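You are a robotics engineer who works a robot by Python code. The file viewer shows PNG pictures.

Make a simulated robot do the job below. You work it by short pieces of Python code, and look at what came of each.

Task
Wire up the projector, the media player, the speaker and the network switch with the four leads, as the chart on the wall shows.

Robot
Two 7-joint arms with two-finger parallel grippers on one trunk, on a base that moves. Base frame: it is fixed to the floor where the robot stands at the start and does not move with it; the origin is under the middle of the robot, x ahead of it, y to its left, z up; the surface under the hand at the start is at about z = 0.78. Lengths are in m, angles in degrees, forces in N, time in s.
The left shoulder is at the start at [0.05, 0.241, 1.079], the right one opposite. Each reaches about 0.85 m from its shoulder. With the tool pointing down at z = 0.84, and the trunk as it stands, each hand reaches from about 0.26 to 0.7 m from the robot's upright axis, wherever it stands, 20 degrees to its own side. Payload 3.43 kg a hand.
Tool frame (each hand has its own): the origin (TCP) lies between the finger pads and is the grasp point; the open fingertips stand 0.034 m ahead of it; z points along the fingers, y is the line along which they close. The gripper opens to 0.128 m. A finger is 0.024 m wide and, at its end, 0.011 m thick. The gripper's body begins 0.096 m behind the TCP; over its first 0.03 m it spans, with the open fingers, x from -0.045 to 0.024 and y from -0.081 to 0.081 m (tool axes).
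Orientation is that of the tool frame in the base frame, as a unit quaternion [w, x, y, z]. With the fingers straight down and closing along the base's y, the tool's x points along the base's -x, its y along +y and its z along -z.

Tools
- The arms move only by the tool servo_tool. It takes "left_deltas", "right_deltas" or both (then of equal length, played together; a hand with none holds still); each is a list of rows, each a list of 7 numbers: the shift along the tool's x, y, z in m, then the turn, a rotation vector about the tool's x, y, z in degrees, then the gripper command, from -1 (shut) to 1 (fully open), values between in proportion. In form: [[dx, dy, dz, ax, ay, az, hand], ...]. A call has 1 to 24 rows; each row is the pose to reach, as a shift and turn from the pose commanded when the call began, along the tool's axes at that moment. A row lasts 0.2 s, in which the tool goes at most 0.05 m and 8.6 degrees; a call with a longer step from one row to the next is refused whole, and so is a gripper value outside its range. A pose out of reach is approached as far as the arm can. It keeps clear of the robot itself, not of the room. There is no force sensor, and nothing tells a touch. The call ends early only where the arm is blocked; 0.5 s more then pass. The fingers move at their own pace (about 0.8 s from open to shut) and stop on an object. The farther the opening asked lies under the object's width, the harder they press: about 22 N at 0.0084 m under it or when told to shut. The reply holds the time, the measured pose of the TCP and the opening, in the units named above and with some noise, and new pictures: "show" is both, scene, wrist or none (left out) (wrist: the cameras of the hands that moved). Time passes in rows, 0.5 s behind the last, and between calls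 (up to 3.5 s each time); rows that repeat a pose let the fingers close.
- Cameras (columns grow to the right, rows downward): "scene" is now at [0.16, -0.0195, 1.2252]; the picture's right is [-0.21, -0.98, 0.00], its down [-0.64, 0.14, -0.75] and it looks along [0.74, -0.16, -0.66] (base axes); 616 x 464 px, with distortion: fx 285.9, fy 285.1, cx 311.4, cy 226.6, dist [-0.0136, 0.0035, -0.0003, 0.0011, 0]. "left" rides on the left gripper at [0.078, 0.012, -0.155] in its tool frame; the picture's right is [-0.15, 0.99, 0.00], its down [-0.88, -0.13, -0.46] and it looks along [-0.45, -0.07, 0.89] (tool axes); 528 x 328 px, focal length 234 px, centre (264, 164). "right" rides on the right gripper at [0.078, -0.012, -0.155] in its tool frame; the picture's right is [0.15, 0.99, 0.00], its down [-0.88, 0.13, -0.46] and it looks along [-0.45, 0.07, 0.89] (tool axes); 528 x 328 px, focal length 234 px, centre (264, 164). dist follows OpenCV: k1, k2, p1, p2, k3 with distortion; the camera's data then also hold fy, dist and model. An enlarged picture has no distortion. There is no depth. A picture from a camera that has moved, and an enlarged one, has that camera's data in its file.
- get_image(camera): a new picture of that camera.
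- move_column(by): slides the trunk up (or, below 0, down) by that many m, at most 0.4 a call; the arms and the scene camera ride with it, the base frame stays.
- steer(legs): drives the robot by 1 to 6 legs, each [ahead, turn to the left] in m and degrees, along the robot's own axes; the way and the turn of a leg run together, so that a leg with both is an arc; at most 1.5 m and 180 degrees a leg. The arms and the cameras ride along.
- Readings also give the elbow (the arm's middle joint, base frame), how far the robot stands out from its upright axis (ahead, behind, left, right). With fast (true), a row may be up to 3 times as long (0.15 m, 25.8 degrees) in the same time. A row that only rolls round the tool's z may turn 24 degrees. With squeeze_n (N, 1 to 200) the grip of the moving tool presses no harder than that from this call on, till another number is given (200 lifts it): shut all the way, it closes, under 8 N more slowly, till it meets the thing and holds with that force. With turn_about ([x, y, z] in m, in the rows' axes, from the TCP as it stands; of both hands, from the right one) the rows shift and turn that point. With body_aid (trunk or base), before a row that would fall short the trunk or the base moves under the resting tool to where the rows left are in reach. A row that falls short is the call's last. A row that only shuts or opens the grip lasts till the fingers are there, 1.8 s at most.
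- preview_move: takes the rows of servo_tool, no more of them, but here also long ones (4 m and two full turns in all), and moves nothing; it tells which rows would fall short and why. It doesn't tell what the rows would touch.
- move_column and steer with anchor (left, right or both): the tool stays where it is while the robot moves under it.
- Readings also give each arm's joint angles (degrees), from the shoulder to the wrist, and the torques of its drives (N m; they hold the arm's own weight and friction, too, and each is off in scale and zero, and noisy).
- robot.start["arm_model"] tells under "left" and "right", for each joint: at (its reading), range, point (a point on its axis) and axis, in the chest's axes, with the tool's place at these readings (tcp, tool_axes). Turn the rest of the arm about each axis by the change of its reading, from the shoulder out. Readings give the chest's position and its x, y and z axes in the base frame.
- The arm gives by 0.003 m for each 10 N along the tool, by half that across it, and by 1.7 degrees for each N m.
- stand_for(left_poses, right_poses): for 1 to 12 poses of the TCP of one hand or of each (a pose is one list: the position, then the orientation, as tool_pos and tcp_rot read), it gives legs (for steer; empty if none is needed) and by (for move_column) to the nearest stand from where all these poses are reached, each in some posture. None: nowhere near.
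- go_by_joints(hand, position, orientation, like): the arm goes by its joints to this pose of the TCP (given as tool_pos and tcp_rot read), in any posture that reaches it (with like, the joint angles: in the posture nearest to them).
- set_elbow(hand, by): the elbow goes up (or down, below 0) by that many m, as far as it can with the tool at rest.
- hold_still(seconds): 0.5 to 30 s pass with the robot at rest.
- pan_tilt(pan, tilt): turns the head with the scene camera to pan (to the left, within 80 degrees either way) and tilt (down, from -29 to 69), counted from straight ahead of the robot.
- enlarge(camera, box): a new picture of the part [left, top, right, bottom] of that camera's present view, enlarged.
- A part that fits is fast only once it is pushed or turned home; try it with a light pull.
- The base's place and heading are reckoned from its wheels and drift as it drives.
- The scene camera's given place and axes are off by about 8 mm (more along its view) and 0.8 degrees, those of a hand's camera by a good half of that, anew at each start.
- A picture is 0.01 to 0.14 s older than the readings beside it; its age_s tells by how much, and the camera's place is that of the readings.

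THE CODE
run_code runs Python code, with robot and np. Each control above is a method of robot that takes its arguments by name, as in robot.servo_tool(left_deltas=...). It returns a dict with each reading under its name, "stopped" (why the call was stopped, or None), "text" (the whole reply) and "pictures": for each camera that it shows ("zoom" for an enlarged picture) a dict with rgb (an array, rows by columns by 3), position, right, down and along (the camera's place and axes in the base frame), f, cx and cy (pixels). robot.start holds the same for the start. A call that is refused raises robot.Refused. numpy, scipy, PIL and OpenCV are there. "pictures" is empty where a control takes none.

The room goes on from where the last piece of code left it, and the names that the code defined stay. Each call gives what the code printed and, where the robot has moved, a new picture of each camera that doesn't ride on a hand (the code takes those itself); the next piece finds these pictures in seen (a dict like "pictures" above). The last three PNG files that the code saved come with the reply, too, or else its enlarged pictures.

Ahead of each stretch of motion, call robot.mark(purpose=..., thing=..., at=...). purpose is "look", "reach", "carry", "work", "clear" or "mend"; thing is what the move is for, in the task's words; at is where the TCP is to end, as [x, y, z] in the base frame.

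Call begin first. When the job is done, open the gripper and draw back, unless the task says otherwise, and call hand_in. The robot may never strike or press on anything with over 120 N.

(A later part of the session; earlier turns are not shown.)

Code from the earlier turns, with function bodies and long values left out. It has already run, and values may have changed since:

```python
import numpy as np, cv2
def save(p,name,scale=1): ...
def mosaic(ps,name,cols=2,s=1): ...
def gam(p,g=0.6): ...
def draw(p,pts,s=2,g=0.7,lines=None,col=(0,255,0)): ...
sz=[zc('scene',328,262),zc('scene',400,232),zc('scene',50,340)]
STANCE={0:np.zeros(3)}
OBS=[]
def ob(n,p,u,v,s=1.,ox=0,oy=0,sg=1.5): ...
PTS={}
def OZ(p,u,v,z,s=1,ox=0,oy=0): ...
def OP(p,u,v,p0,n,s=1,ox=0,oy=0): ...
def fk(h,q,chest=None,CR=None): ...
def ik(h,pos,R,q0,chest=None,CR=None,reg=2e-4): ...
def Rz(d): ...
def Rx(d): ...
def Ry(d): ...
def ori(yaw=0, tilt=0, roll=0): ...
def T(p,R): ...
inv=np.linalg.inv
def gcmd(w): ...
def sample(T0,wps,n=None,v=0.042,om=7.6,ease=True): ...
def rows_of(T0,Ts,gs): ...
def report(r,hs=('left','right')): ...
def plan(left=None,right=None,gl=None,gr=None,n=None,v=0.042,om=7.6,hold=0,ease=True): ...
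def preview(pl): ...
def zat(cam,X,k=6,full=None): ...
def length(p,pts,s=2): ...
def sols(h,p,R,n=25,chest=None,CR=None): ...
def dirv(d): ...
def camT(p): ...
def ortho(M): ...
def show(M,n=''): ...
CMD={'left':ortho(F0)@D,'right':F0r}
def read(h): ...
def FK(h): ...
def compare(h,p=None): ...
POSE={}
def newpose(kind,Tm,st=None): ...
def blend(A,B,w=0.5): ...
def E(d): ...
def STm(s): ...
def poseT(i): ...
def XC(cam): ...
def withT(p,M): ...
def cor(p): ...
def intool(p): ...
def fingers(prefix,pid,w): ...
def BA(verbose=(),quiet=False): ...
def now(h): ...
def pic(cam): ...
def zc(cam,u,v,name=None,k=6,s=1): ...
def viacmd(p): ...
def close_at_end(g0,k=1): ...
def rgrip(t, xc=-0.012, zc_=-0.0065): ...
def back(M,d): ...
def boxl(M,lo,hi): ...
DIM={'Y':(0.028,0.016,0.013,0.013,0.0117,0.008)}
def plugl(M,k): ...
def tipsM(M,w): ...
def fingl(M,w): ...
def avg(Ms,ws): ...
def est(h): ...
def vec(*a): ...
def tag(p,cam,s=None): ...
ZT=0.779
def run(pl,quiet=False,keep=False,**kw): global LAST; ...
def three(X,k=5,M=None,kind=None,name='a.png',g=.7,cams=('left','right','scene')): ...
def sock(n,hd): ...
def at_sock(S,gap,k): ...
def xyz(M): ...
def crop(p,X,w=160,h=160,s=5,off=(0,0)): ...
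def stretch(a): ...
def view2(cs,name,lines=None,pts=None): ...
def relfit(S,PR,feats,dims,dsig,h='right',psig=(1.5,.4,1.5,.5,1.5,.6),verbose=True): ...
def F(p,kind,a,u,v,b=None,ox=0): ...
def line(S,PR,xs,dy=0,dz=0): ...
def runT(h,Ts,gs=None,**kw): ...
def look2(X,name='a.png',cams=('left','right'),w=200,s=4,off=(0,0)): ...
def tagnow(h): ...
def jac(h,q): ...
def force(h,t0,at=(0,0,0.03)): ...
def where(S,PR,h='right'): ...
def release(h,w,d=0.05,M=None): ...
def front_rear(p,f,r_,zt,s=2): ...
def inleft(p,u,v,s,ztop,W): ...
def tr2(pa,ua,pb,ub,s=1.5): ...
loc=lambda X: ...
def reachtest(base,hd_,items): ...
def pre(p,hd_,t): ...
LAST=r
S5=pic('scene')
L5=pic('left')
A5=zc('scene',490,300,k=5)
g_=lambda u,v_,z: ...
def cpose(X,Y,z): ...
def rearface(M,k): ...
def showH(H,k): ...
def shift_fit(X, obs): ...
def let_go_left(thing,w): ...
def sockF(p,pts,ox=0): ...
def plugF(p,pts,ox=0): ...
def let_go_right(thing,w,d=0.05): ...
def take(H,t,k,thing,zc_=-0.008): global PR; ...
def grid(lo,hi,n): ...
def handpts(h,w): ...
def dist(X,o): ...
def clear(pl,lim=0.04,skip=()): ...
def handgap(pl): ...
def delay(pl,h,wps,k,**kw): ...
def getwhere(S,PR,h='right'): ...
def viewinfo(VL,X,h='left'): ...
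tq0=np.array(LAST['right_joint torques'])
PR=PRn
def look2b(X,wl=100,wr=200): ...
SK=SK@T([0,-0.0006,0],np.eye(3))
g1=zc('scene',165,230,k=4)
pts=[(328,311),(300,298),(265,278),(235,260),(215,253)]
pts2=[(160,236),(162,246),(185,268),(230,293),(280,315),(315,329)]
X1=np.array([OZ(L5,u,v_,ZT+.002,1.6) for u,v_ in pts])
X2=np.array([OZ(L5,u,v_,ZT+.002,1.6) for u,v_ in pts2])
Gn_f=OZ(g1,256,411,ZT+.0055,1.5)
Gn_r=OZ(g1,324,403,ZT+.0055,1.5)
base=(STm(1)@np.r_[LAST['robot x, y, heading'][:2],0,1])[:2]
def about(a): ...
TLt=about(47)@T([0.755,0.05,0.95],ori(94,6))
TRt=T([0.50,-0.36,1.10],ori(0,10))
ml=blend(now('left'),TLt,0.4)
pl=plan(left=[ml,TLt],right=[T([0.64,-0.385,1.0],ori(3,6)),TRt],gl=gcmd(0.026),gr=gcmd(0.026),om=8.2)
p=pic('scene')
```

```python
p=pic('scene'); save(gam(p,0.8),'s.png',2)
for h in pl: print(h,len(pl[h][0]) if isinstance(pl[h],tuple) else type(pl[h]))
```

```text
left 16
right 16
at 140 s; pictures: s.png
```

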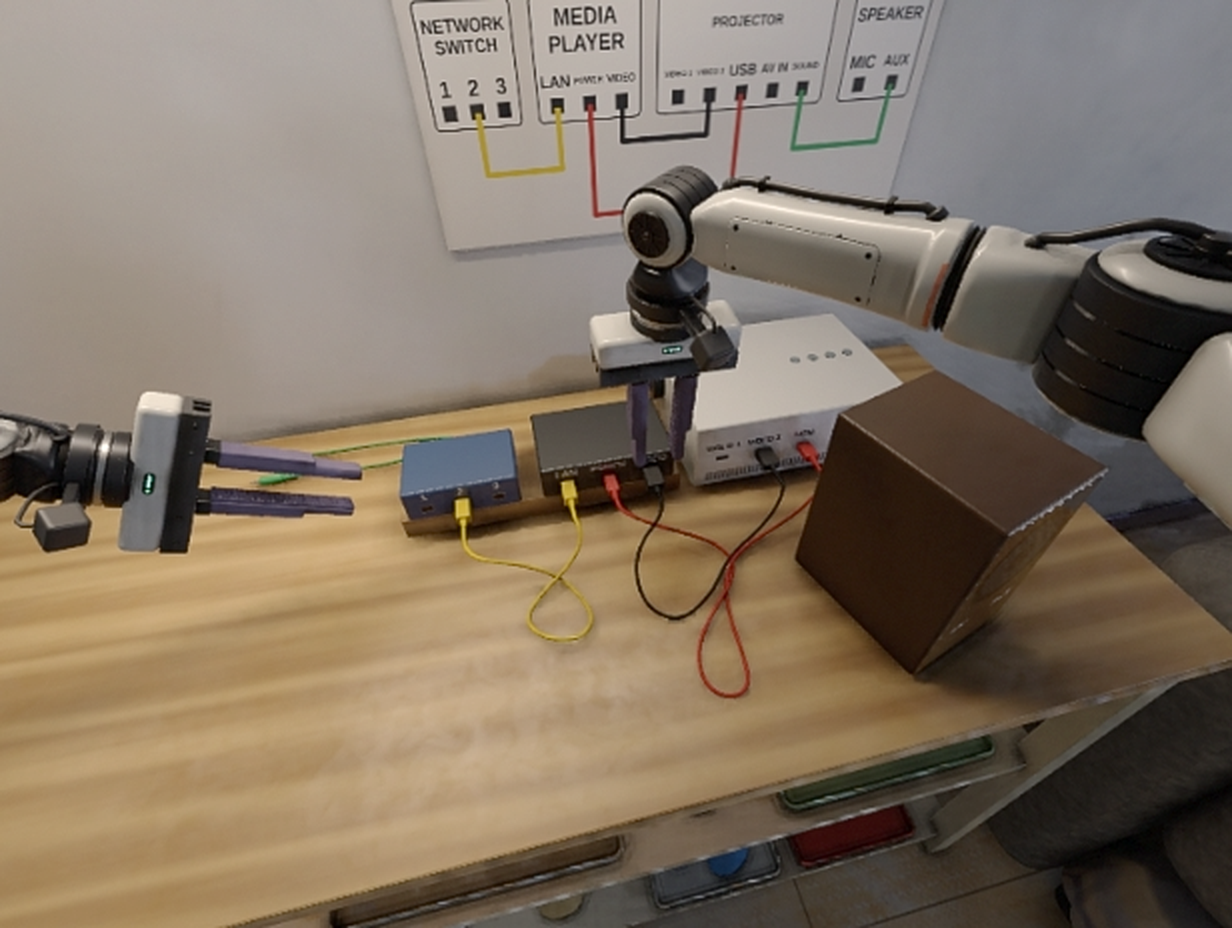

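```python
clear(pl)
robot.mark(purpose='reach',thing='green lead, near plug',at=[0.755,0.05,0.95])
r=run(pl)
print(r['text'])
```

```text
left clear: {} q [ 70. 102. -71.  75. -91.  93. -68.]
right clear: {('tip', 'proj'): (34, 1), ('tip', 'player'): (26, 1)} q [ 108.   29.  -79.  105.  101. -103.   80.]
t 143.9 rows 16 stopped None
  left [0.2854, 0.4361, 0.9485] w 0.0262 q [69.2, 103.0, -71.1, 75.6, -90.7, 91.9, -67.8] tq [2.96, 7.4, 7.79, -0.26, 0.0, 0.06, 0.03]
  read-cmd(tool) [-2.1507  1.9591  1.7343] [ 0.2169  0.0866 -0.0872]
  fk-cmd(tool)   [-3.9624  2.9336  1.1649] [ 0.1138  0.1136 -0.0285]
  right [0.4945, -0.368, 1.1015] w 0.0259 q [110.4, 29.5, -81.3, 104.6, 102.5, -101.3, 79.0] tq [13.7, -0.65, 6.95, -1.77, -0.32, -0.03, -0.07]
  read-cmd(tool) [-0.0246 -1.7647 -1.5188] [-0.1077  0.0158 -0.0106]
  fk-cmd(tool)   [ 0.848  -2.4957 -2.045 ] [ 0.0023  0.114  -0.0636]
time_s: 143.9
left_tool_pos: [0.2854, 0.4361, 0.9485]
left_tcp_rot: [-0.019, 0.942, -0.332, -0.048]
left_grip_width: 0.0262
left_joint angles: [69.2, 103.0, -71.1, 75.6, -90.7, 91.9, -67.8]
left_joint torques: [2.96, 7.4, 7.79, -0.26, 0.0, 0.06, 0.03]
left_elbow: [0.0492, 0.2588, 1.1819]
right_tool_pos: [0.4945, -0.368, 1.1015]
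right_tcp_rot: [0.087, -0.001, 0.996, 0.001]
right_grip_width: 0.0259
right_joint angles: [110.4, 29.5, -81.3, 104.6, 102.5, -101.3, 79.0]
right_joint torques: [13.7, -0.65, 6.95, -1.77, -0.32, -0.03, -0.07]
right_elbow: [0.3918, -0.6543, 1.2604]
left joints allow a turn about the tool's z of: [100.0, -240.0]
right joints allow a turn about the tool's z of: [120.0, -250.0]
trunk travel left (down, up): [-0.331, 0.07]
robot x, y, heading: [0.068, -0.2895, 2.3]
stands out: [0.452, 0.28, 0.774, 0.436]
chest position: [0.0654, -0.2885, 1.1591]
chest axes: [[0.9993, 0.0382, 0.0001], [-0.0382, 0.9993, 0.0001], [-0.0001, -0.0001, 1.0]]
head pan, tilt: [-12.0, 43.1]
at 144 s; pictures: scene
```

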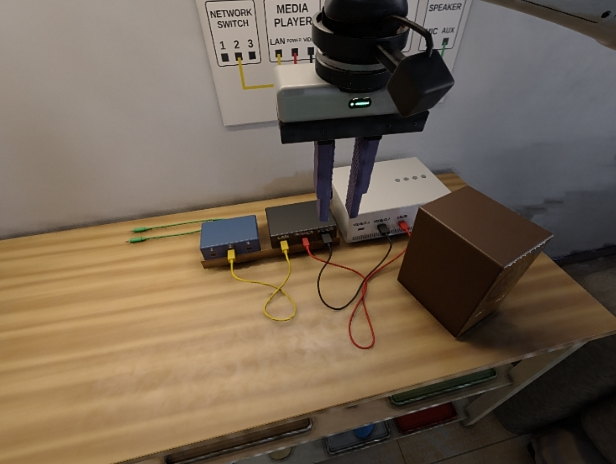

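```python
G1=pic('scene'); G1z=zat('scene',np.array([0.82,0.06,0.785]),k=4,full=G1)
r=robot.steer(legs=[[0,-47]]); LAST=r; print(r['text'])
cur_stance=2; STANCE[2]=STANCE[1].copy()
for h in ('left','right'): CMD[h]=avg([FK(h),read(h)],[.75,.25])
S2=pic('scene'); L2=pic('left'); R2=pic('right')
save(gam(S2,.8),'s.png',2); mosaic([gam(L2,.8),gam(R2,.8)],'w.png',cols=2,s=1.5); save(gam(G1z,.8),'g.png')
```

```text
time_s: 146.7
left_tool_pos: [0.751, 0.0337, 0.9491]
left_tcp_rot: [-0.037, 0.724, -0.688, -0.037]
left_grip_width: 0.0262
left_joint angles: [69.1, 102.7, -70.9, 75.3, -90.9, 92.1, -68.0]
left_joint torques: [3.48, 7.63, 7.42, -0.41, 0.05, 0.0, 0.02]
left_elbow: [0.4604, 0.0897, 1.1823]
right_tool_pos: [0.2954, -0.6606, 1.1006]
right_tcp_rot: [0.078, 0.404, 0.911, -0.034]
right_grip_width: 0.0259
right_joint angles: [110.3, 29.4, -81.2, 104.5, 102.4, -101.3, 79.0]
right_joint torques: [13.97, -0.4, 6.99, -1.84, -0.23, -0.14, -0.07]
right_elbow: [0.015, -0.7756, 1.257]
trunk travel left (down, up): [-0.33, 0.071]
robot x, y, heading: [0.0644, -0.2903, -46.1]
stands out: [0.453, 0.28, 0.775, 0.436]
chest position: [0.0655, -0.2885, 1.1591]
chest axes: [[0.6977, -0.7164, -0.0001], [0.7164, 0.6977, 0.0001], [0.0, -0.0001, 1.0]]
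head pan, tilt: [-12.0, 43.1]
at 147 s; pictures: scene, s.png, w.png, g.png
```

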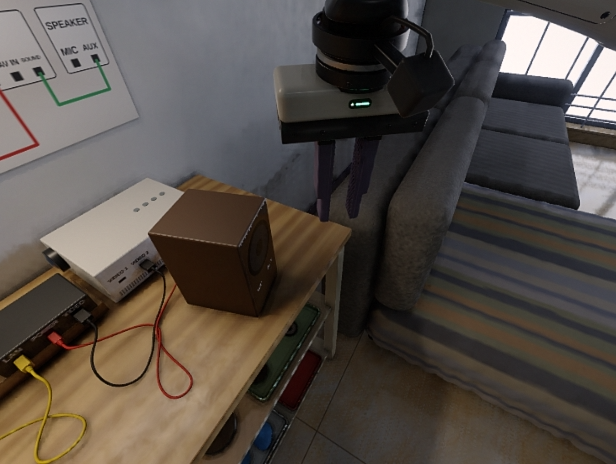

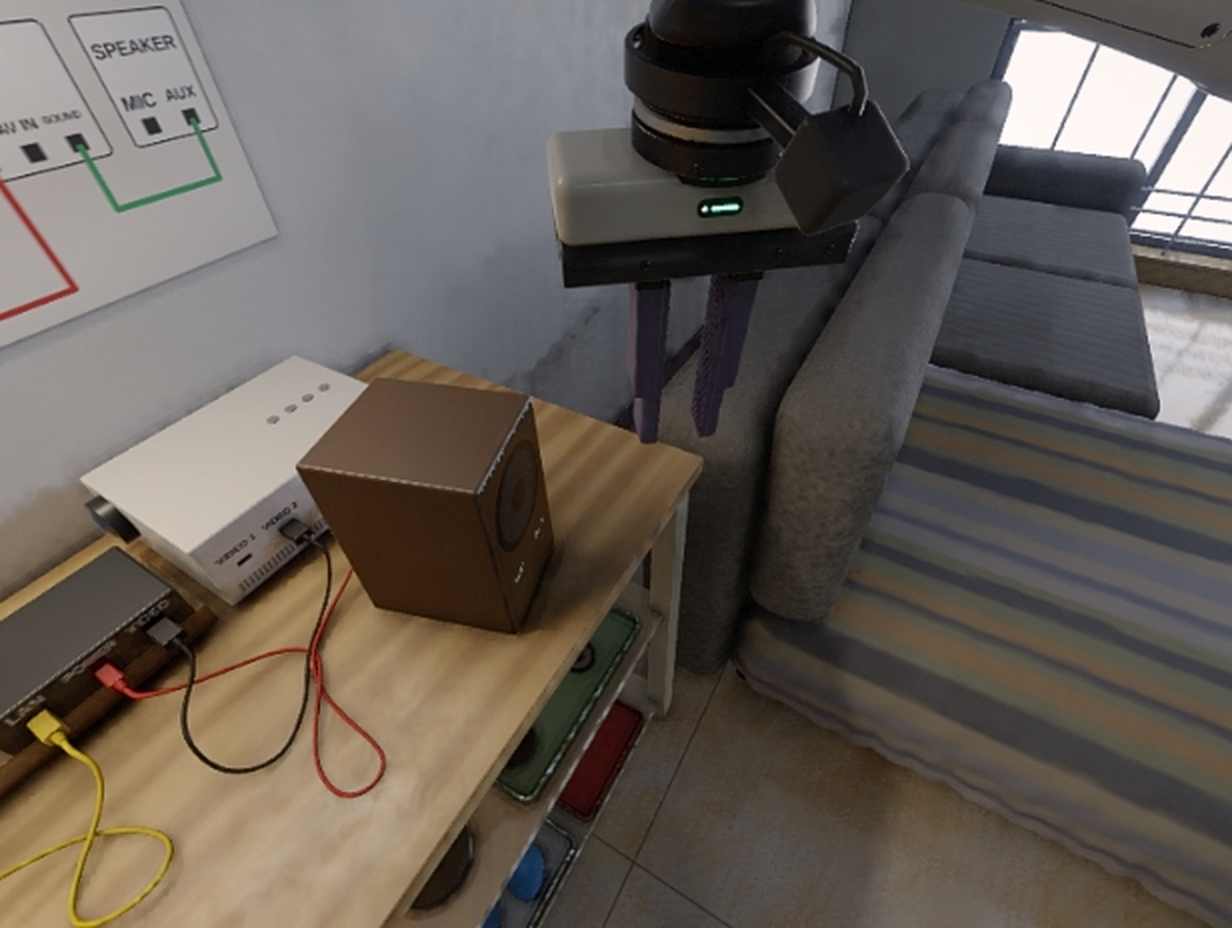

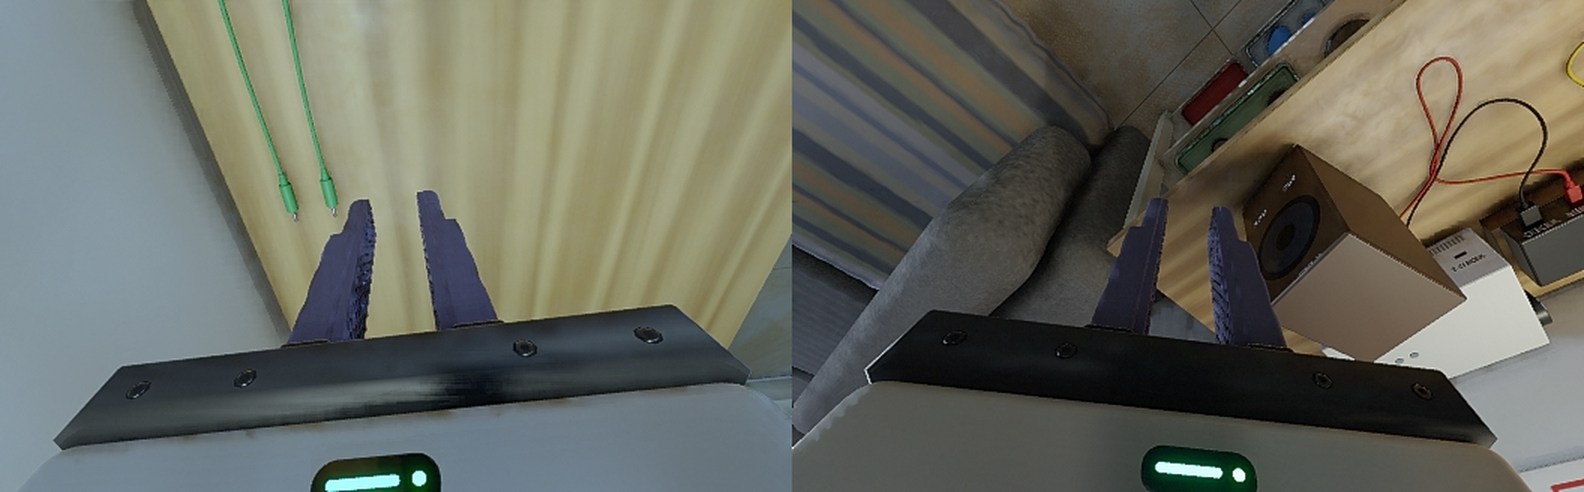

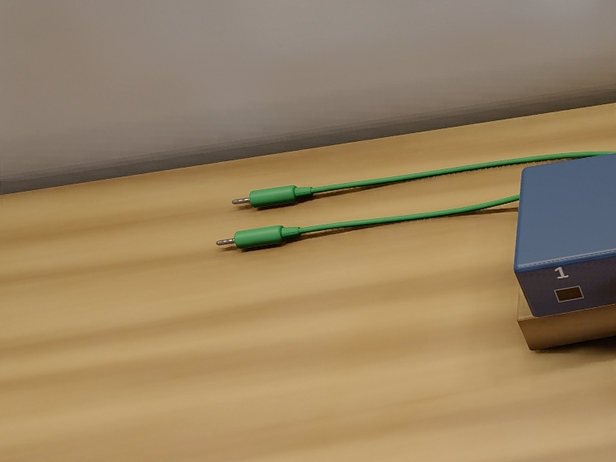

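```python
Lz=zc('left',207,130,k=6)
Rz1=zc('right',(1275-792)/1.5,198/1.5,k=6)
Sz1=zc('scene',265,280,k=6)
save(gam(Lz,.8),'a.png',2); save(gam(Rz1,.55),'b.png',2); save(gam(Sz1,.55),'c.png',2)
print(Lz['rgb'].shape,Rz1['rgb'].shape,Sz1['rgb'].shape)
print(sorted(PTS))
```

```text
(328, 528, 3) (328, 528, 3) (462, 616, 3)
['A2', 'AVIN', 'Bf', 'Bn', 'C2', 'C2f', 'Gn', 'LAN', 'POWER', 'RA', 'RC', 'SOUND', 'USB', 'V1', 'V2', 'VIDEO', 'Yf', 'Yn', 'boardFL', 'spkBL', 'spkFL', 'sw1', 'sw2', 'sw3', 'tl0', 'tl1', 'tl2', 'tl3', 'tr0', 'tr1', 'tr2', 'tr3', 'ua0', 'ua2', 'ub0', 'ub1', 'ub2', 'uc0', 'uc2', 'ud0', 'ud2']
at 147 s; pictures: a.png, b.png, c.png
```

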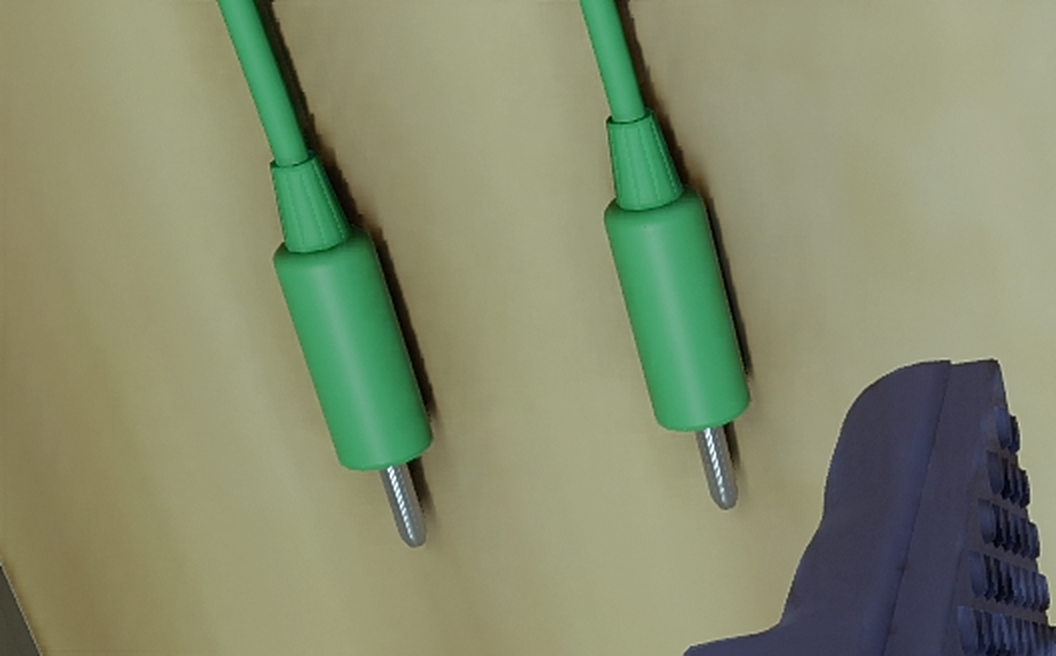

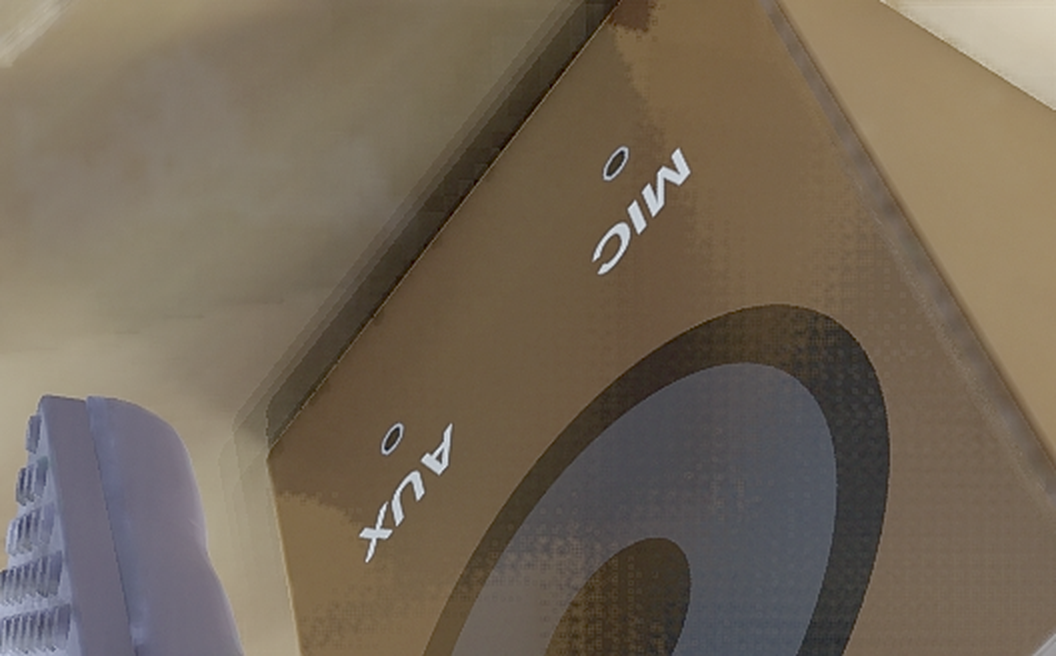

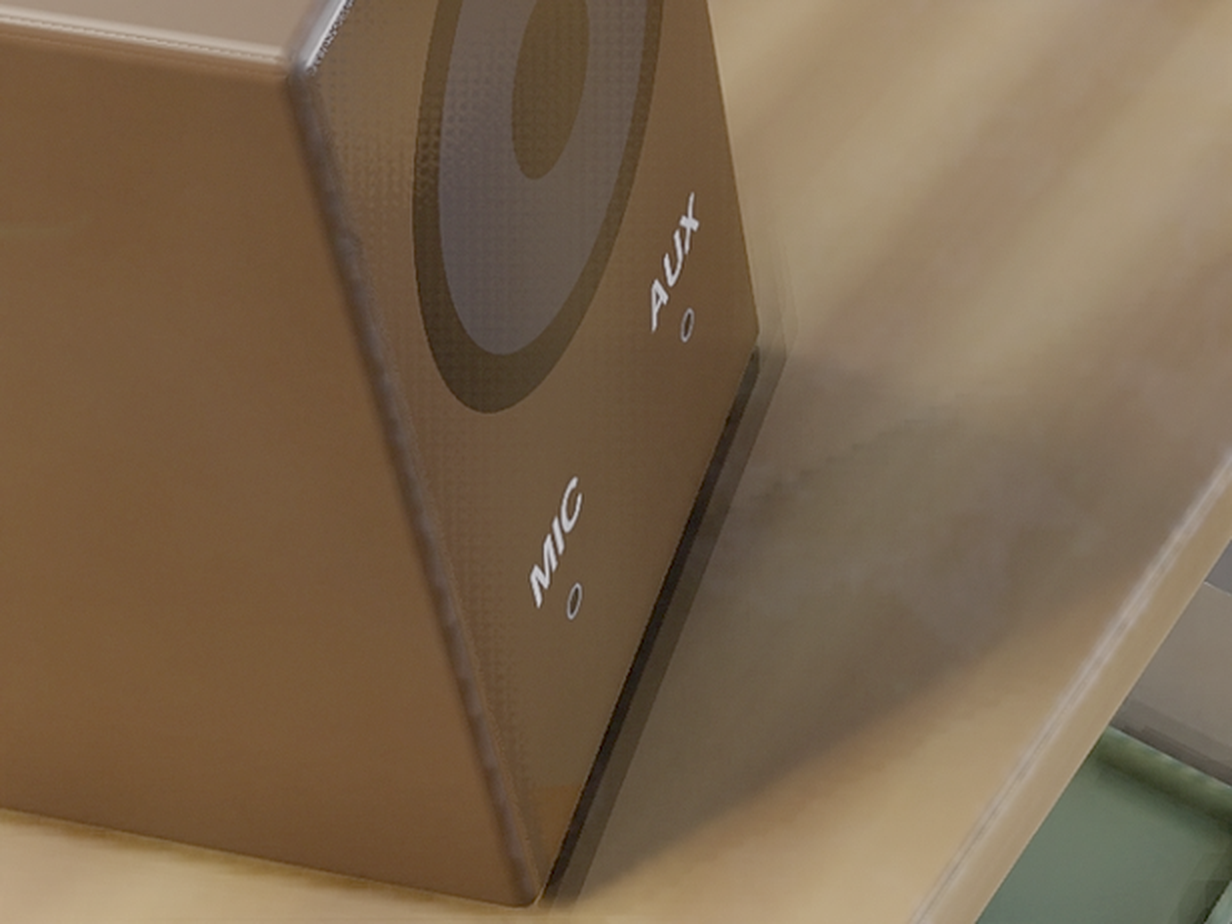

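```python
for n in ['Gn','spkFL','spkBL','V1','boardFL']:
    print(n,PTS[n],[(o[1]['cam'],o[1]['pid'],round(o[2],1),round(o[3],1)) for o in OBS if o[0]==n])
Sz2=zat('scene',PTS['V1'],k=6,full=S2); Rz2=zat('right',PTS['V1'],k=6,full=R2)
def dr(p,pts,g=.7):
    q=cor(p); return draw(q,pts,2,g)
save(dr(Sz2,[PTS['V1'],PTS['V2']]),'a.png'); save(dr(Rz2,[PTS['V1'],PTS['V2']]),'b.png')
save(gam(A5,.6),'c.png',2)
print(A5['pid'],POSE[A5['pid']]['st'])
```

```text
Gn [0.8192 0.0915 0.7852] [('scene', 1, 443.2, 209.6), ('scene', 73, 192.7, 271.3), ('scene', 25, 136.5, 240.5)]
spkFL [ 0.4353 -0.5814  0.9949] [('scene', 1, 403.1, 159.4), ('scene', 25, 368.7, 72.0), ('right', 6, 37.0, 139.0)]
spkBL [ 0.5831 -0.5274  0.9922] [('scene', 1, 157.5, 111.2), ('scene', 25, 537.6, 110.4)]
V1 [ 0.7133 -0.4788  0.8277] [('scene', 0, 430.0, 250.0), ('scene', 1, 153.0, 288.0), ('left', 4, 148.0, 133.0), ('scene', 3, 407.2, 214.8), ('scene', 25, 193.2, 240.4), ('right', 27, 368.0, 117.3), ('right', 60, 390.7, 172.0), ('left', 59, 499.3, 302.7)]
boardFL [ 0.695  -0.0955  0.7798] [('scene', 1, 160.0, 440.0), ('left', 4, 363.0, 98.0), ('scene', 3, 128.8, 348.0), ('right', 8, 380.7, 21.3)]
25 1
at 147 s; pictures: a.png, b.png, c.png
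```

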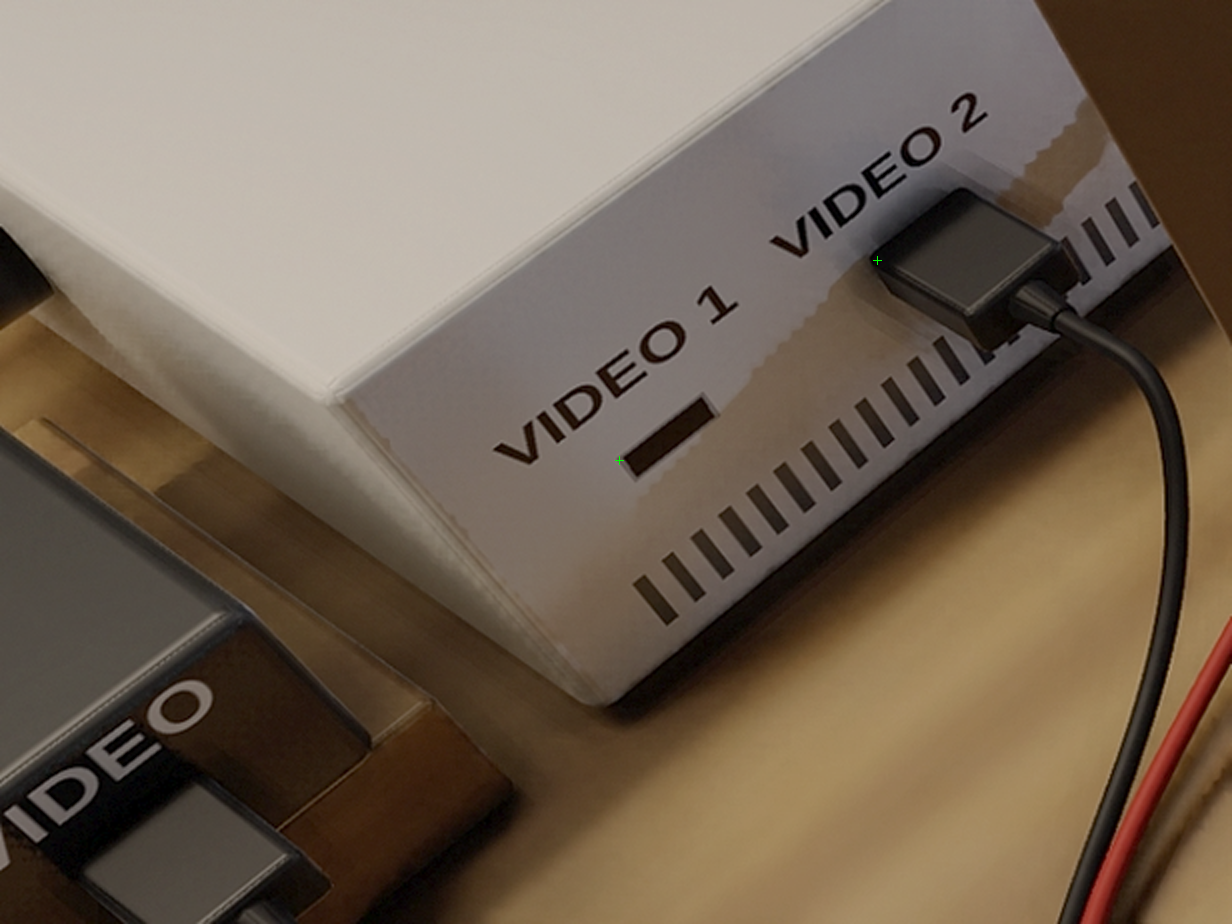

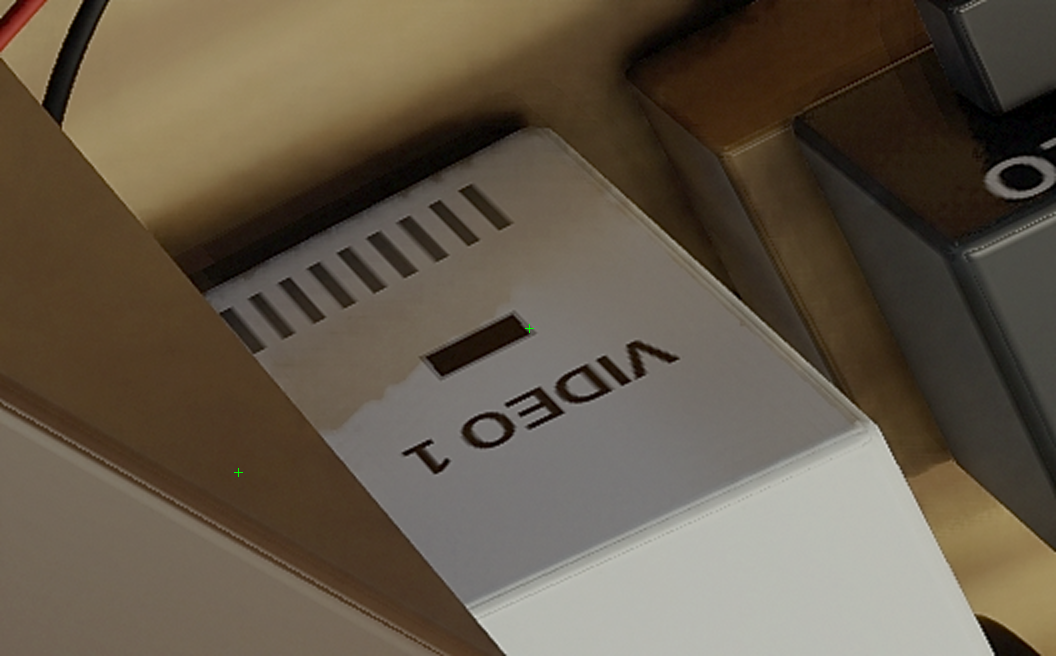

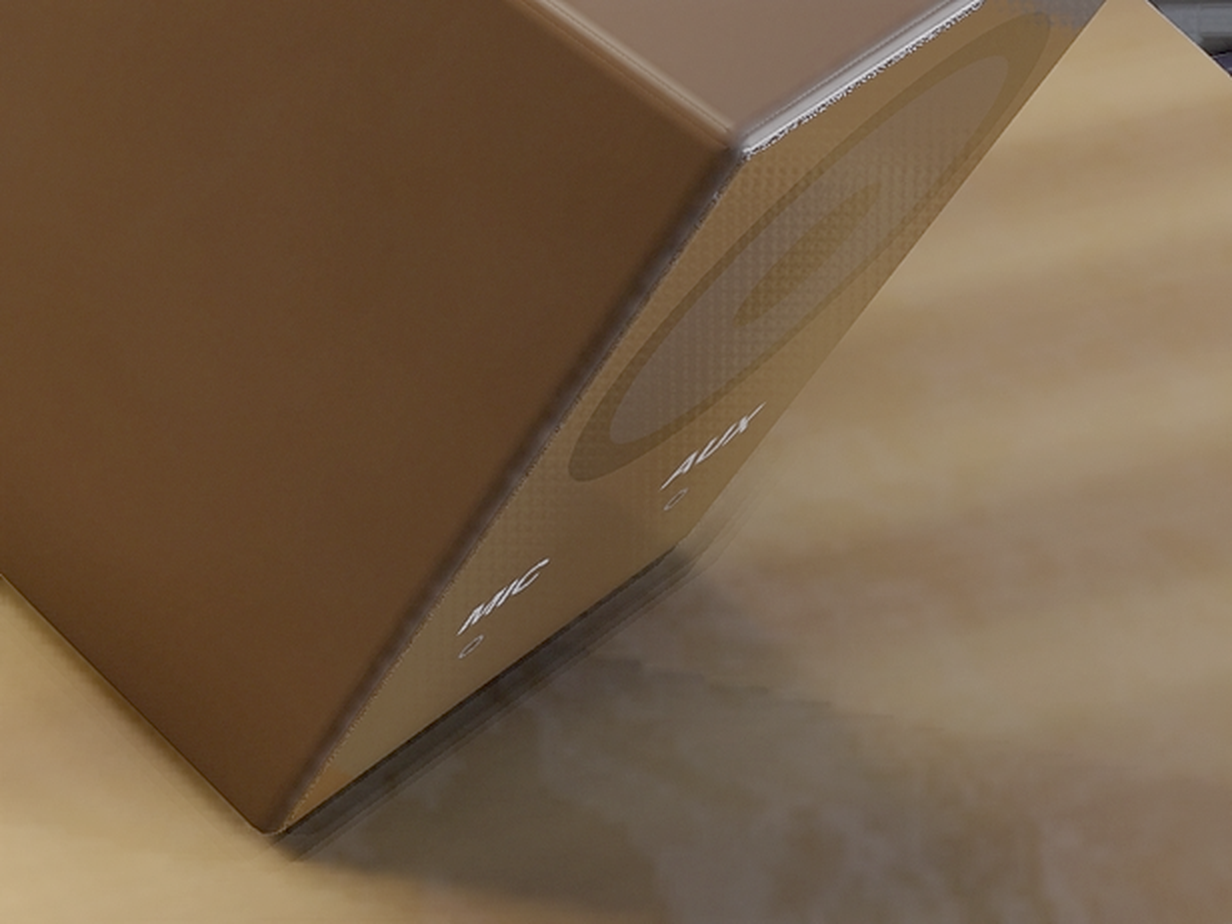

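```python
ob('V1',Sz2,668,436,2); ob('V1',Rz2,479,345,2)
ob('AUX',A5,675,501,2); ob('MIC',A5,470,647,2)
ob('AUX',Sz1,687,325,2); ob('MIC',Sz1,574,601,2)
ob('AUX',Rz1,393,439,2); ob('MIC',Rz1,616,163,2)
ob('spkFL',Sz1,294,66,2,sg=3)
# green pin tips
ob('Gnt',G1z,217,242.5,1); ob('Gft',G1z,233,201.5,1)
ob('Gnt',Lz,727,506,2); ob('Gft',Lz,416,544,2)
ob('Gn',Lz,679,312,2,sg=3); ob('Gn',G1z,259,237.5,1)
BA(('V1','AUX','MIC','Gn','Gnt','Gft','spkFL','SOUND','LAN'))
d=PTS['MIC']-PTS['AUX']; print(np.linalg.norm(d),np.degrees(np.arctan2(d[1],d[0]))-90)
```

```text
scene [-6.3084 -1.9591 -4.4294] [ 0.3711 -1.2819  0.2783]
left [-1.4729  2.1328 -1.8616] [-0.1591  0.3062 -0.167 ]
right [ 2.4843  0.0534 -8.8354] [ 0.2158 -0.6222 -0.0177]
st 1 [ 0.0059  0.007  -0.0017]
st 2 [0.0042 0.0084 0.0071]
V1 [ 0.7134 -0.4789  0.8278] [0.7 0.5 0.5] s0.3 s1.3 l1.2 s0.7 s0.6 r0.6 r0.4 l0.4 s0.2 r1.0
LAN [ 0.7016 -0.2892  0.8273] [0.7 0.5 0.6] r0.1 s0.3 s1.2 l0.8 s1.1 r1.3
spkFL [ 0.4361 -0.583   0.9936] [1.3 1.7 1.7] s1.2 s0.2 r2.1 s1.9
Gn [0.82   0.0918 0.7848] [1.9 0.8 1.6] s0.6 s0.7 s0.4 l0.7 s0.8
AUX [ 0.4684 -0.6717  0.8274] [1.4 1.3 1.9] s0.0 s0.1 r0.1
MIC [ 0.4468 -0.6156  0.8276] [1.2 1.1 1.8] s0.4 s0.1 r0.5
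Gnt [0.819  0.1182 0.7856] [2.1 1.5 2.7] s0.4 l0.2
Gft [0.859  0.1199 0.7856] [2.5 1.7 3. ] s0.5 l0.2
0.06009127736295286 21.113301364225023
at 147 s; pictures: none, as the robot has not moved
```

```python
za=0.785
a=OZ(Lz,604,212,za,2); b=OZ(Lz,701,198,za,2); c=OZ(Lz,654,418,za,2); d=OZ(Lz,750,402,za,2)
print(a,b,c,d,'dia',abs(a[0]-b[0]),abs(c[0]-d[0]),'len',(c+d-a-b)[1]/2)
fr=(c+d)/2; rr=(a+b)/2; tip=OZ(Lz,727,508,za,2); bo=OZ(Lz,630,116,za,2)
print(fr,rr,tip,bo,np.degrees(np.arctan2(*(tip-bo)[1::-1])))
# table back edge / wall
for u,v in [(160,20),(200,130),(260,275)]: print(OZ(L2,u,v,ZT,1.5))
Lw=zc('left',130,80,k=3); save(gam(Lw,.7),'a.png',2)
print(robot.start['arm_model']['left'])
```

```text
[0.8266 0.0783 0.785 ] [0.8149 0.0776 0.785 ] [0.8259 0.1055 0.785 ] [0.8137 0.1044 0.785 ] dia 0.011691297312428572 0.012137075859023683 len 0.0270529464039952
[0.8198 0.105  0.785 ] [0.8207 0.0779 0.785 ] [0.8192 0.1188 0.785 ] [0.8212 0.0669 0.785 ] 92.26885780101016
[ 0.9222 -0.0576  0.779 ]
[0.9237 0.0243 0.779 ]
[0.9187 0.1873 0.779 ]
{'at': [117.17, 22.91, -81.66, 84.67, -65.47, 109.99, -111.94], 'range': [[-66.0, 170.0], [-23.0, 147.0], [-147.0, 147.0], [2.0, 144.0], [-164.0, 164.0], [-115.0, 115.0], [-172.0, 172.0]], 'point': [[0.05, 0.1767, 0.0], [0.05, 0.2411, 0.0], [0.1262, 0.2774, 0.0391], [0.3096, 0.3436, 0.1365], [0.3591, 0.2694, 0.1772], [0.4308, 0.0917, 0.2471], [0.4308, 0.0916, 0.1921]], 'axis': [[0.0, -1.0, 0.0], [-0.4566, 0.0, 0.8897], [-0.8195, -0.3893, -0.4206], [0.502, -0.1336, -0.8545], [-0.3514, 0.8712, -0.3427], [0.9273, 0.3742, 0.0004], [-0.0007, 0.0006, 1.0]], 'slides': [False, False, False, False, False, False, False], 'tcp': [0.431, 0.0915, 0.0111], 'tool_axes': [[-1.0, -0.0006, -0.0007], [-0.0006, 1.0, -0.0006], [0.0007, -0.0006, -1.0]]}
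at 147 s; pictures: a.png
```

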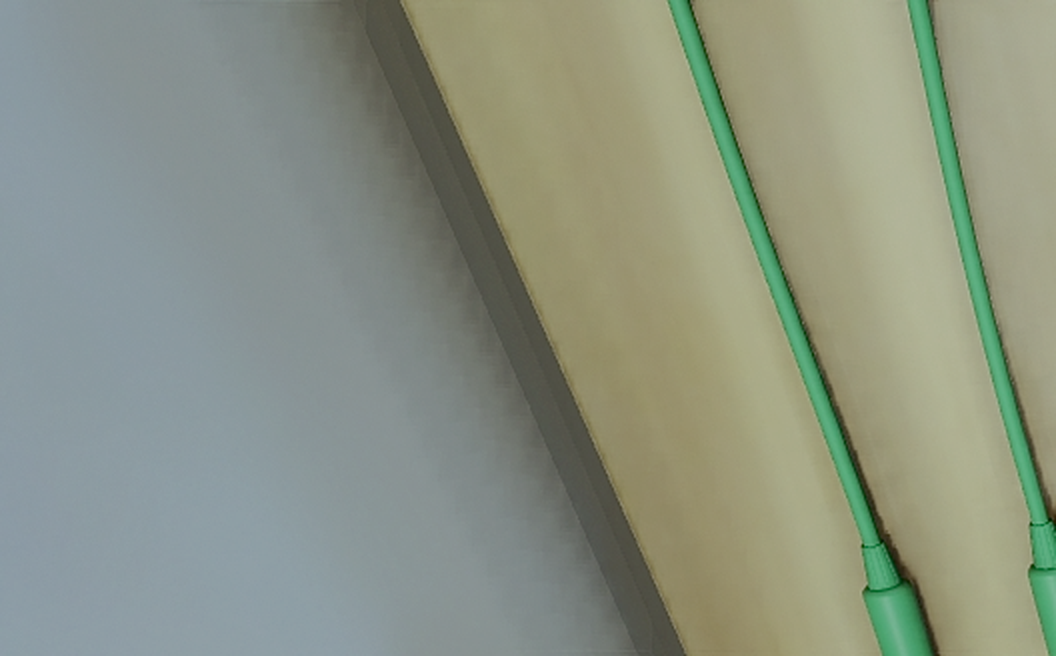

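```python
DIM['G']=(0.0275,0.012,0.012,0.014,0.0035,0.0035)
PG=T([0.8198,0.105,0.785],Rz(92.2))
GL=PG@rgrip(6,-0.002,-0.0027)
HV=T([0,0,0.028],np.eye(3))@GL
mid=blend(now('left'),HV,0.6); mid[2,3]+=0.012
pl=plan(left=[mid,HV],gl=gcmd(0.026),v=0.035)
preview(pl); clear(pl)
robot.mark(purpose='reach',thing='green lead, near plug',at=xyz(GL))
run(pl,keep=True)
L3=pic('left'); L3z=zat('left',PG[:3,3]+[0,-0.012,0.005],k=4,full=L3)
q=cor(L3z); 
def ring(M,x,r,n=16): return [(M@np.array([x,r*np.cos(a),r*np.sin(a),1]))[:3] for a in np.linspace(0,2*np.pi,n,endpoint=False)]
save(draw(q,ring(PG,0,.006)+ring(PG,-.0275,.006)+[(PG@np.array([.014,0,0,1]))[:3]],2,.8,col=(255,0,0)),'a.png'); save(gam(L3,.8),'b.png',2)
```

```text
5 rows: every row is in reach
left clear: {('tip', 'table'): (29, 5), ('body', 'wall'): (17, 5), ('fore', 'wall'): (23, 5)} q [ 62.  85. -79.  40. -85.  78. -88.]
t 148.1 rows 5 stopped None
  left [0.8166, 0.074, 0.8415] w 0.0262 q [61.3, 84.5, -78.4, 39.4, -84.5, 77.3, -87.6] tq [4.87, 10.08, 4.76, -1.36, -0.04, -0.05, 0.07]
  read-cmd(tool) [-0.5278  0.1505  1.4224] [ 0.0773  0.0017 -0.3197]
  fk-cmd(tool)   [-0.9382 -0.4801  0.8444] [ 0.1046  0.0366 -0.1734]
at 148 s; pictures: scene, a.png, b.png
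```

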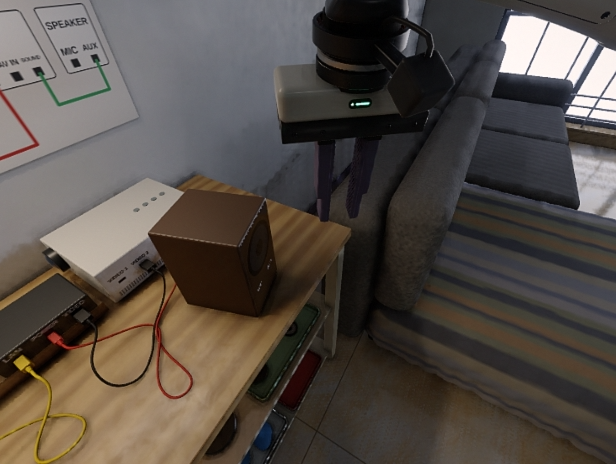

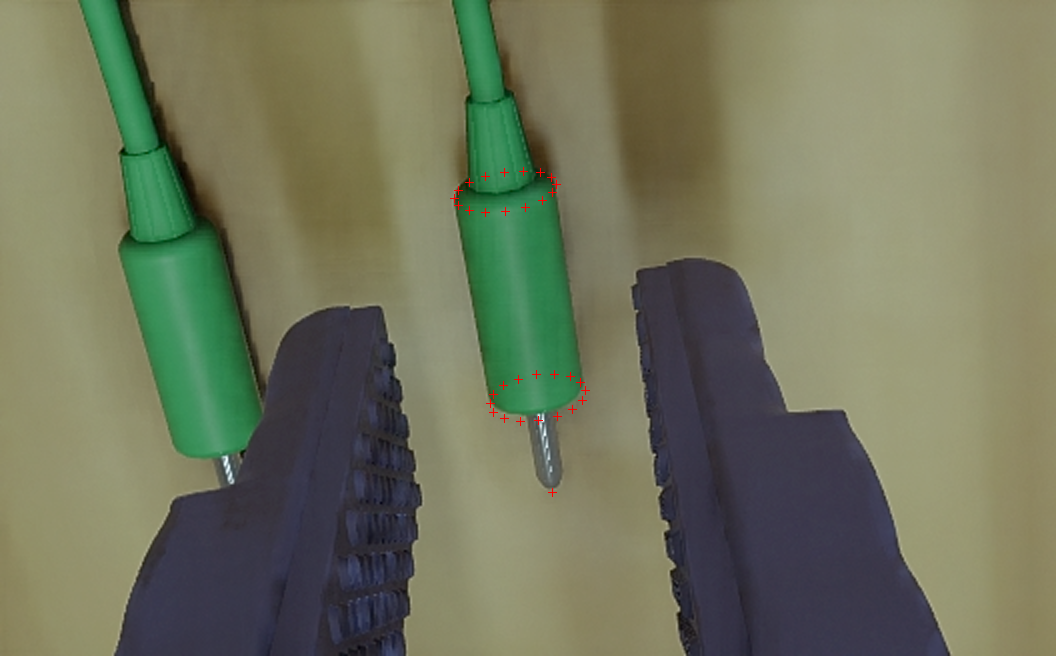

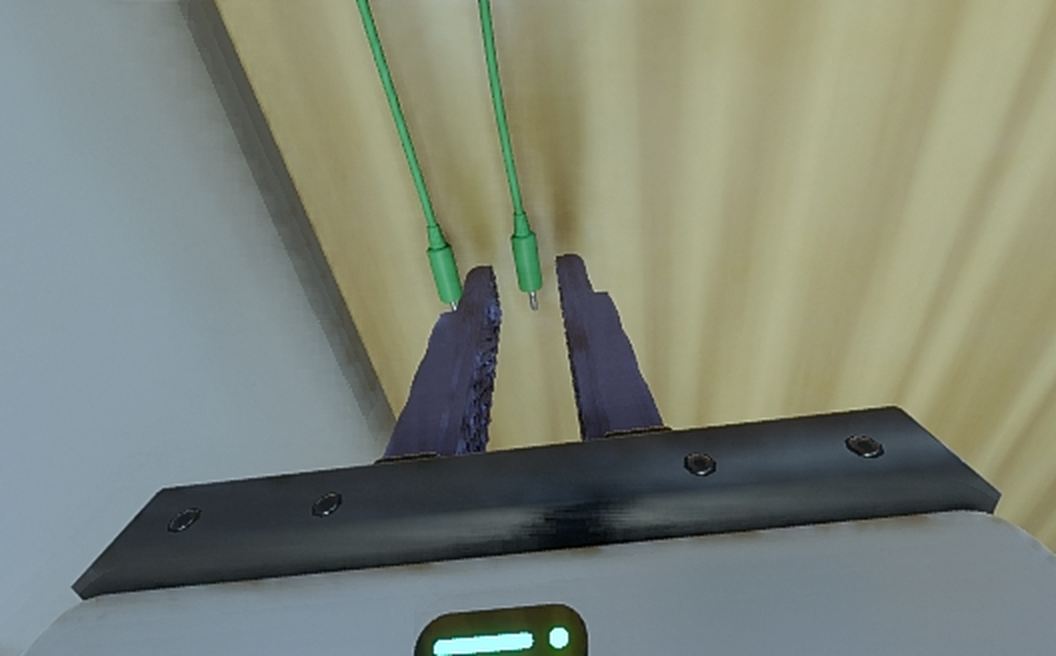

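```python
GL2=T([0.0002,-0.0005,0.0006],np.eye(3))@GL
g0=gcmd(0.026)
runT('left',[T([0,0,0.008],np.eye(3))@GL2,GL2,GL2],[g0,g0,-1.],keep=True)
L4=pic('left'); L4z=zat('left',PG[:3,3]+[0,-0.012,0.005],k=5,full=L4)
save(draw(cor(L4z),ring(PG,0,.006)+ring(PG,-.0275,.006)+[(PG@np.array([.014,0,0,1]))[:3]],2,.8,col=(255,0,0)),'a.png')
```

```text
t 149.6 rows 3 stopped None
  left [0.8193, 0.0746, 0.8138] w 0.0108 q [57.6, 82.1, -79.5, 36.6, -81.1, 73.7, -88.6] tq [5.64, 10.59, 4.68, -1.93, 0.03, -0.01, 0.04]
  read-cmd(tool) [-1.5133 -2.3863  1.8276] [-0.0024 -0.0805 -0.3155]
  fk-cmd(tool)   [-0.2469 -0.8092 -0.2468] [ 0.1614 -0.034  -0.1643]
at 150 s; pictures: scene, a.png
```

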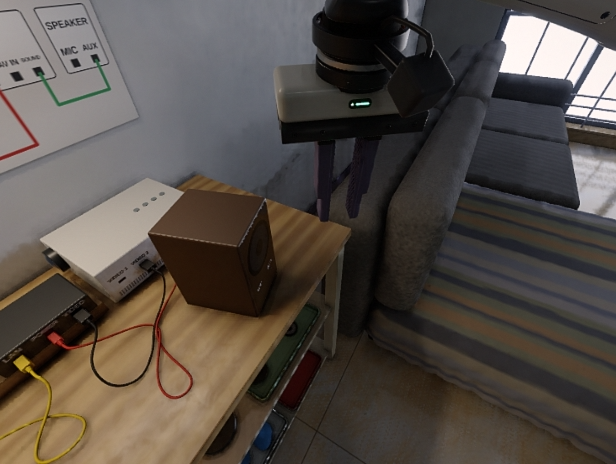

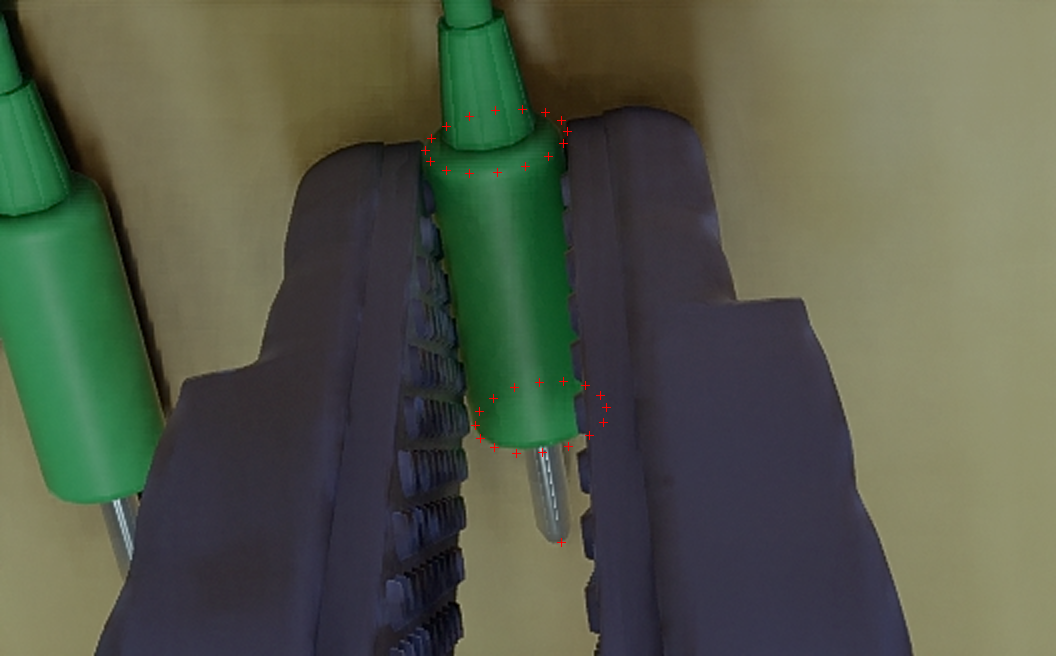

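```python
PLg=inv(now('left'))@PG
W1=T([0,0.003,0.05],np.eye(3))@now('left')
W2=T([0.765,0.115,1.0],ori(80,6)); W3=T([0.56,0.13,1.15],ori(55,4))
pl=plan(left=[W1,W2,W3],gl=-1.,v=0.04)
preview(pl); clear(pl,lim=0.03)
# check the anchored turn and what follows
base=(STm(cur_stance)@np.r_[LAST['chest position'],1])[:3]; print(base)
def iktest(h,Ms,hds,q0,base=base):
    q=np.array(q0,float)
    for M,hd in zip(Ms,hds):
        q,e=ik(h,M[:3,3],M[:3,:3],q,base,Rz(hd)); print(h,M[:3,3].round(3),hd,q.round(0),round(e,1),'elbow',fk(h,q,base,Rz(hd))[2][3].round(2))
    return q
q=iktest('left',[W1,W2,W3,W3,W3,W3,T([0.42,0.12,1.19],ori(25,0)),T([0.43,-0.05,1.08],ori(-10,3)),T([0.44,-0.2,0.92],ori(-45,6)),T([0.445,-0.29,0.813],ori(-60,6))],[-45.7]*3+[-28,-10,8,8,8,8,8],LAST['left_joint angles'])
```

```text
13 rows: every row is in reach
left clear: {('tip', 'table'): (11, 1), ('body', 'wall'): (16, 2), ('fore', 'wall'): (22, 1)} q [  69.  140.  -48.   95.  -74.  113. -115.]
[ 0.0719 -0.2795  1.1591]
left [0.821 0.09  0.865] -45.7 [ 63.  86. -76.  41. -88.  81. -87.] 0.0 elbow [0.53 0.04 1.15]
left [0.765 0.115 1.   ] -45.7 [ 66. 104. -60.  63. -94.  98. -95.] 0.0 elbow [0.46 0.1  1.19]
left [0.56 0.13 1.15] -45.7 [  69.  141.  -49.   95.  -74.  113. -116.] 0.0 elbow [0.28 0.15 1.25]
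left [0.56 0.13 1.15] -28 [  44.  119.  -25.   94.  -70.  109. -107.] 0.0 elbow [0.28 0.19 1.28]
left [0.56 0.13 1.15] -10 [  -9.  133.    9.   84.  -51.   90. -113.] 0.0 elbow [0.25 0.16 1.37]
left [0.56 0.13 1.15] 8 [ -45.  145.   50.   65.  -57.   95. -114.] 0.0 elbow [0.26 0.16 1.34]
left [0.42 0.12 1.19] 8 [ -28.  126.   55.   92.  -57.  108. -131.] 0.0 elbow [0.15 0.22 1.33]
left [ 0.43 -0.05  1.08] 8 [ -42.  137.   63.  114.  -58.   83. -136.] 0.0 elbow [0.23 0.18 1.33]
left [ 0.44 -0.2   0.92] 8 [ -64.  145.   62.  125.  -84.   50. -148.] 51.7 elbow [0.3  0.16 1.27]
left [ 0.445 -0.29   0.813] 8 [ -64.  145.   46.  129.  -97.   25. -157.] 150.8 elbow [0.3  0.16 1.26]
at 150 s; pictures: scene
```

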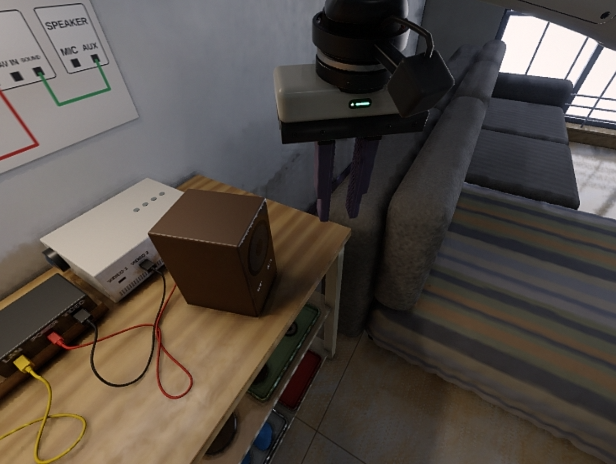

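```python
W2=T([0.785,0.10,0.96],ori(84,8,-3)); W3=T([0.70,0.07,1.07],ori(68,14,-12))
pl=plan(left=[W1,W2,W3],gl=-1.,v=0.04)
preview(pl); clear(pl,lim=0.03)
q=iktest('left',[W1,W2,W3],[-45.7]*3,LAST['left_joint angles'])
def turned(M,a,base=base): return T(base*[1,1,0],np.eye(3))@T([0,0,0],Rz(a))@T(-base*[1,1,0],np.eye(3))@M
W4=turned(W3,53.7); print(W4[:3,3])
q=iktest('left',[W4,T([0.33,0.32,1.04],ori(85,10,-8)),T([0.43,0.15,1.0],ori(40,6)),T([0.45,-0.05,0.95],ori(-10,3)),T([0.45,-0.18,0.89],ori(-45,6)),T([0.45,-0.25,0.813],ori(-60,6))],[8]*6,q)
print(turned(now('right'),53.7)[:3,3])
```

```text
9 rows: every row is in reach
left clear: {('tip', 'table'): (11, 1), ('body', 'wall'): (16, 1), ('fore', 'wall'): (22, 1)} q [ 74. 123. -59. 100. -93.  94. -86.]
left [0.821 0.09  0.865] -45.7 [ 63.  86. -76.  41. -88.  81. -87.] 0.0 elbow [0.53 0.04 1.15]
left [0.785 0.1   0.96 ] -45.7 [ 66. 102. -68.  65. -93.  89. -87.] 0.0 elbow [0.47 0.1  1.19]
left [0.7  0.07 1.07] -45.7 [ 73. 124. -59. 100. -92.  93. -86.] 0.0 elbow [0.37 0.15 1.22]
[0.162  0.4336 1.07  ]
left [0.162 0.434 1.07 ] 8 [ 73. 124. -59. 100. -92.  93. -86.] 0.0 elbow [-0.1   0.21  1.22]
left [0.33 0.32 1.04] 8 [ 72. 101. -55. 107. -91.  97. -96.] 0.0 elbow [0.01 0.27 1.18]
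left [0.43 0.15 1.  ] 8 [  76.   72.  -59.  113.  -93.  106. -110.] 0.0 elbow [0.16 0.27 1.14]
left [ 0.45 -0.05  0.95] 8 [  76.   44.  -68.  117.  -96.  103. -128.] 0.0 elbow [0.29 0.2  1.11]
left [ 0.45 -0.18  0.89] 8 [  72.   26.  -78.  113. -106.   95. -149.] 0.0 elbow [0.34 0.12 1.08]
left [ 0.45  -0.25   0.813] 8 [  67.   14.  -86.  102. -114.   87. -162.] 0.0 elbow [0.36 0.06 1.04]
[ 0.5069 -0.3124  1.1015]
at 150 s; pictures: scene
```

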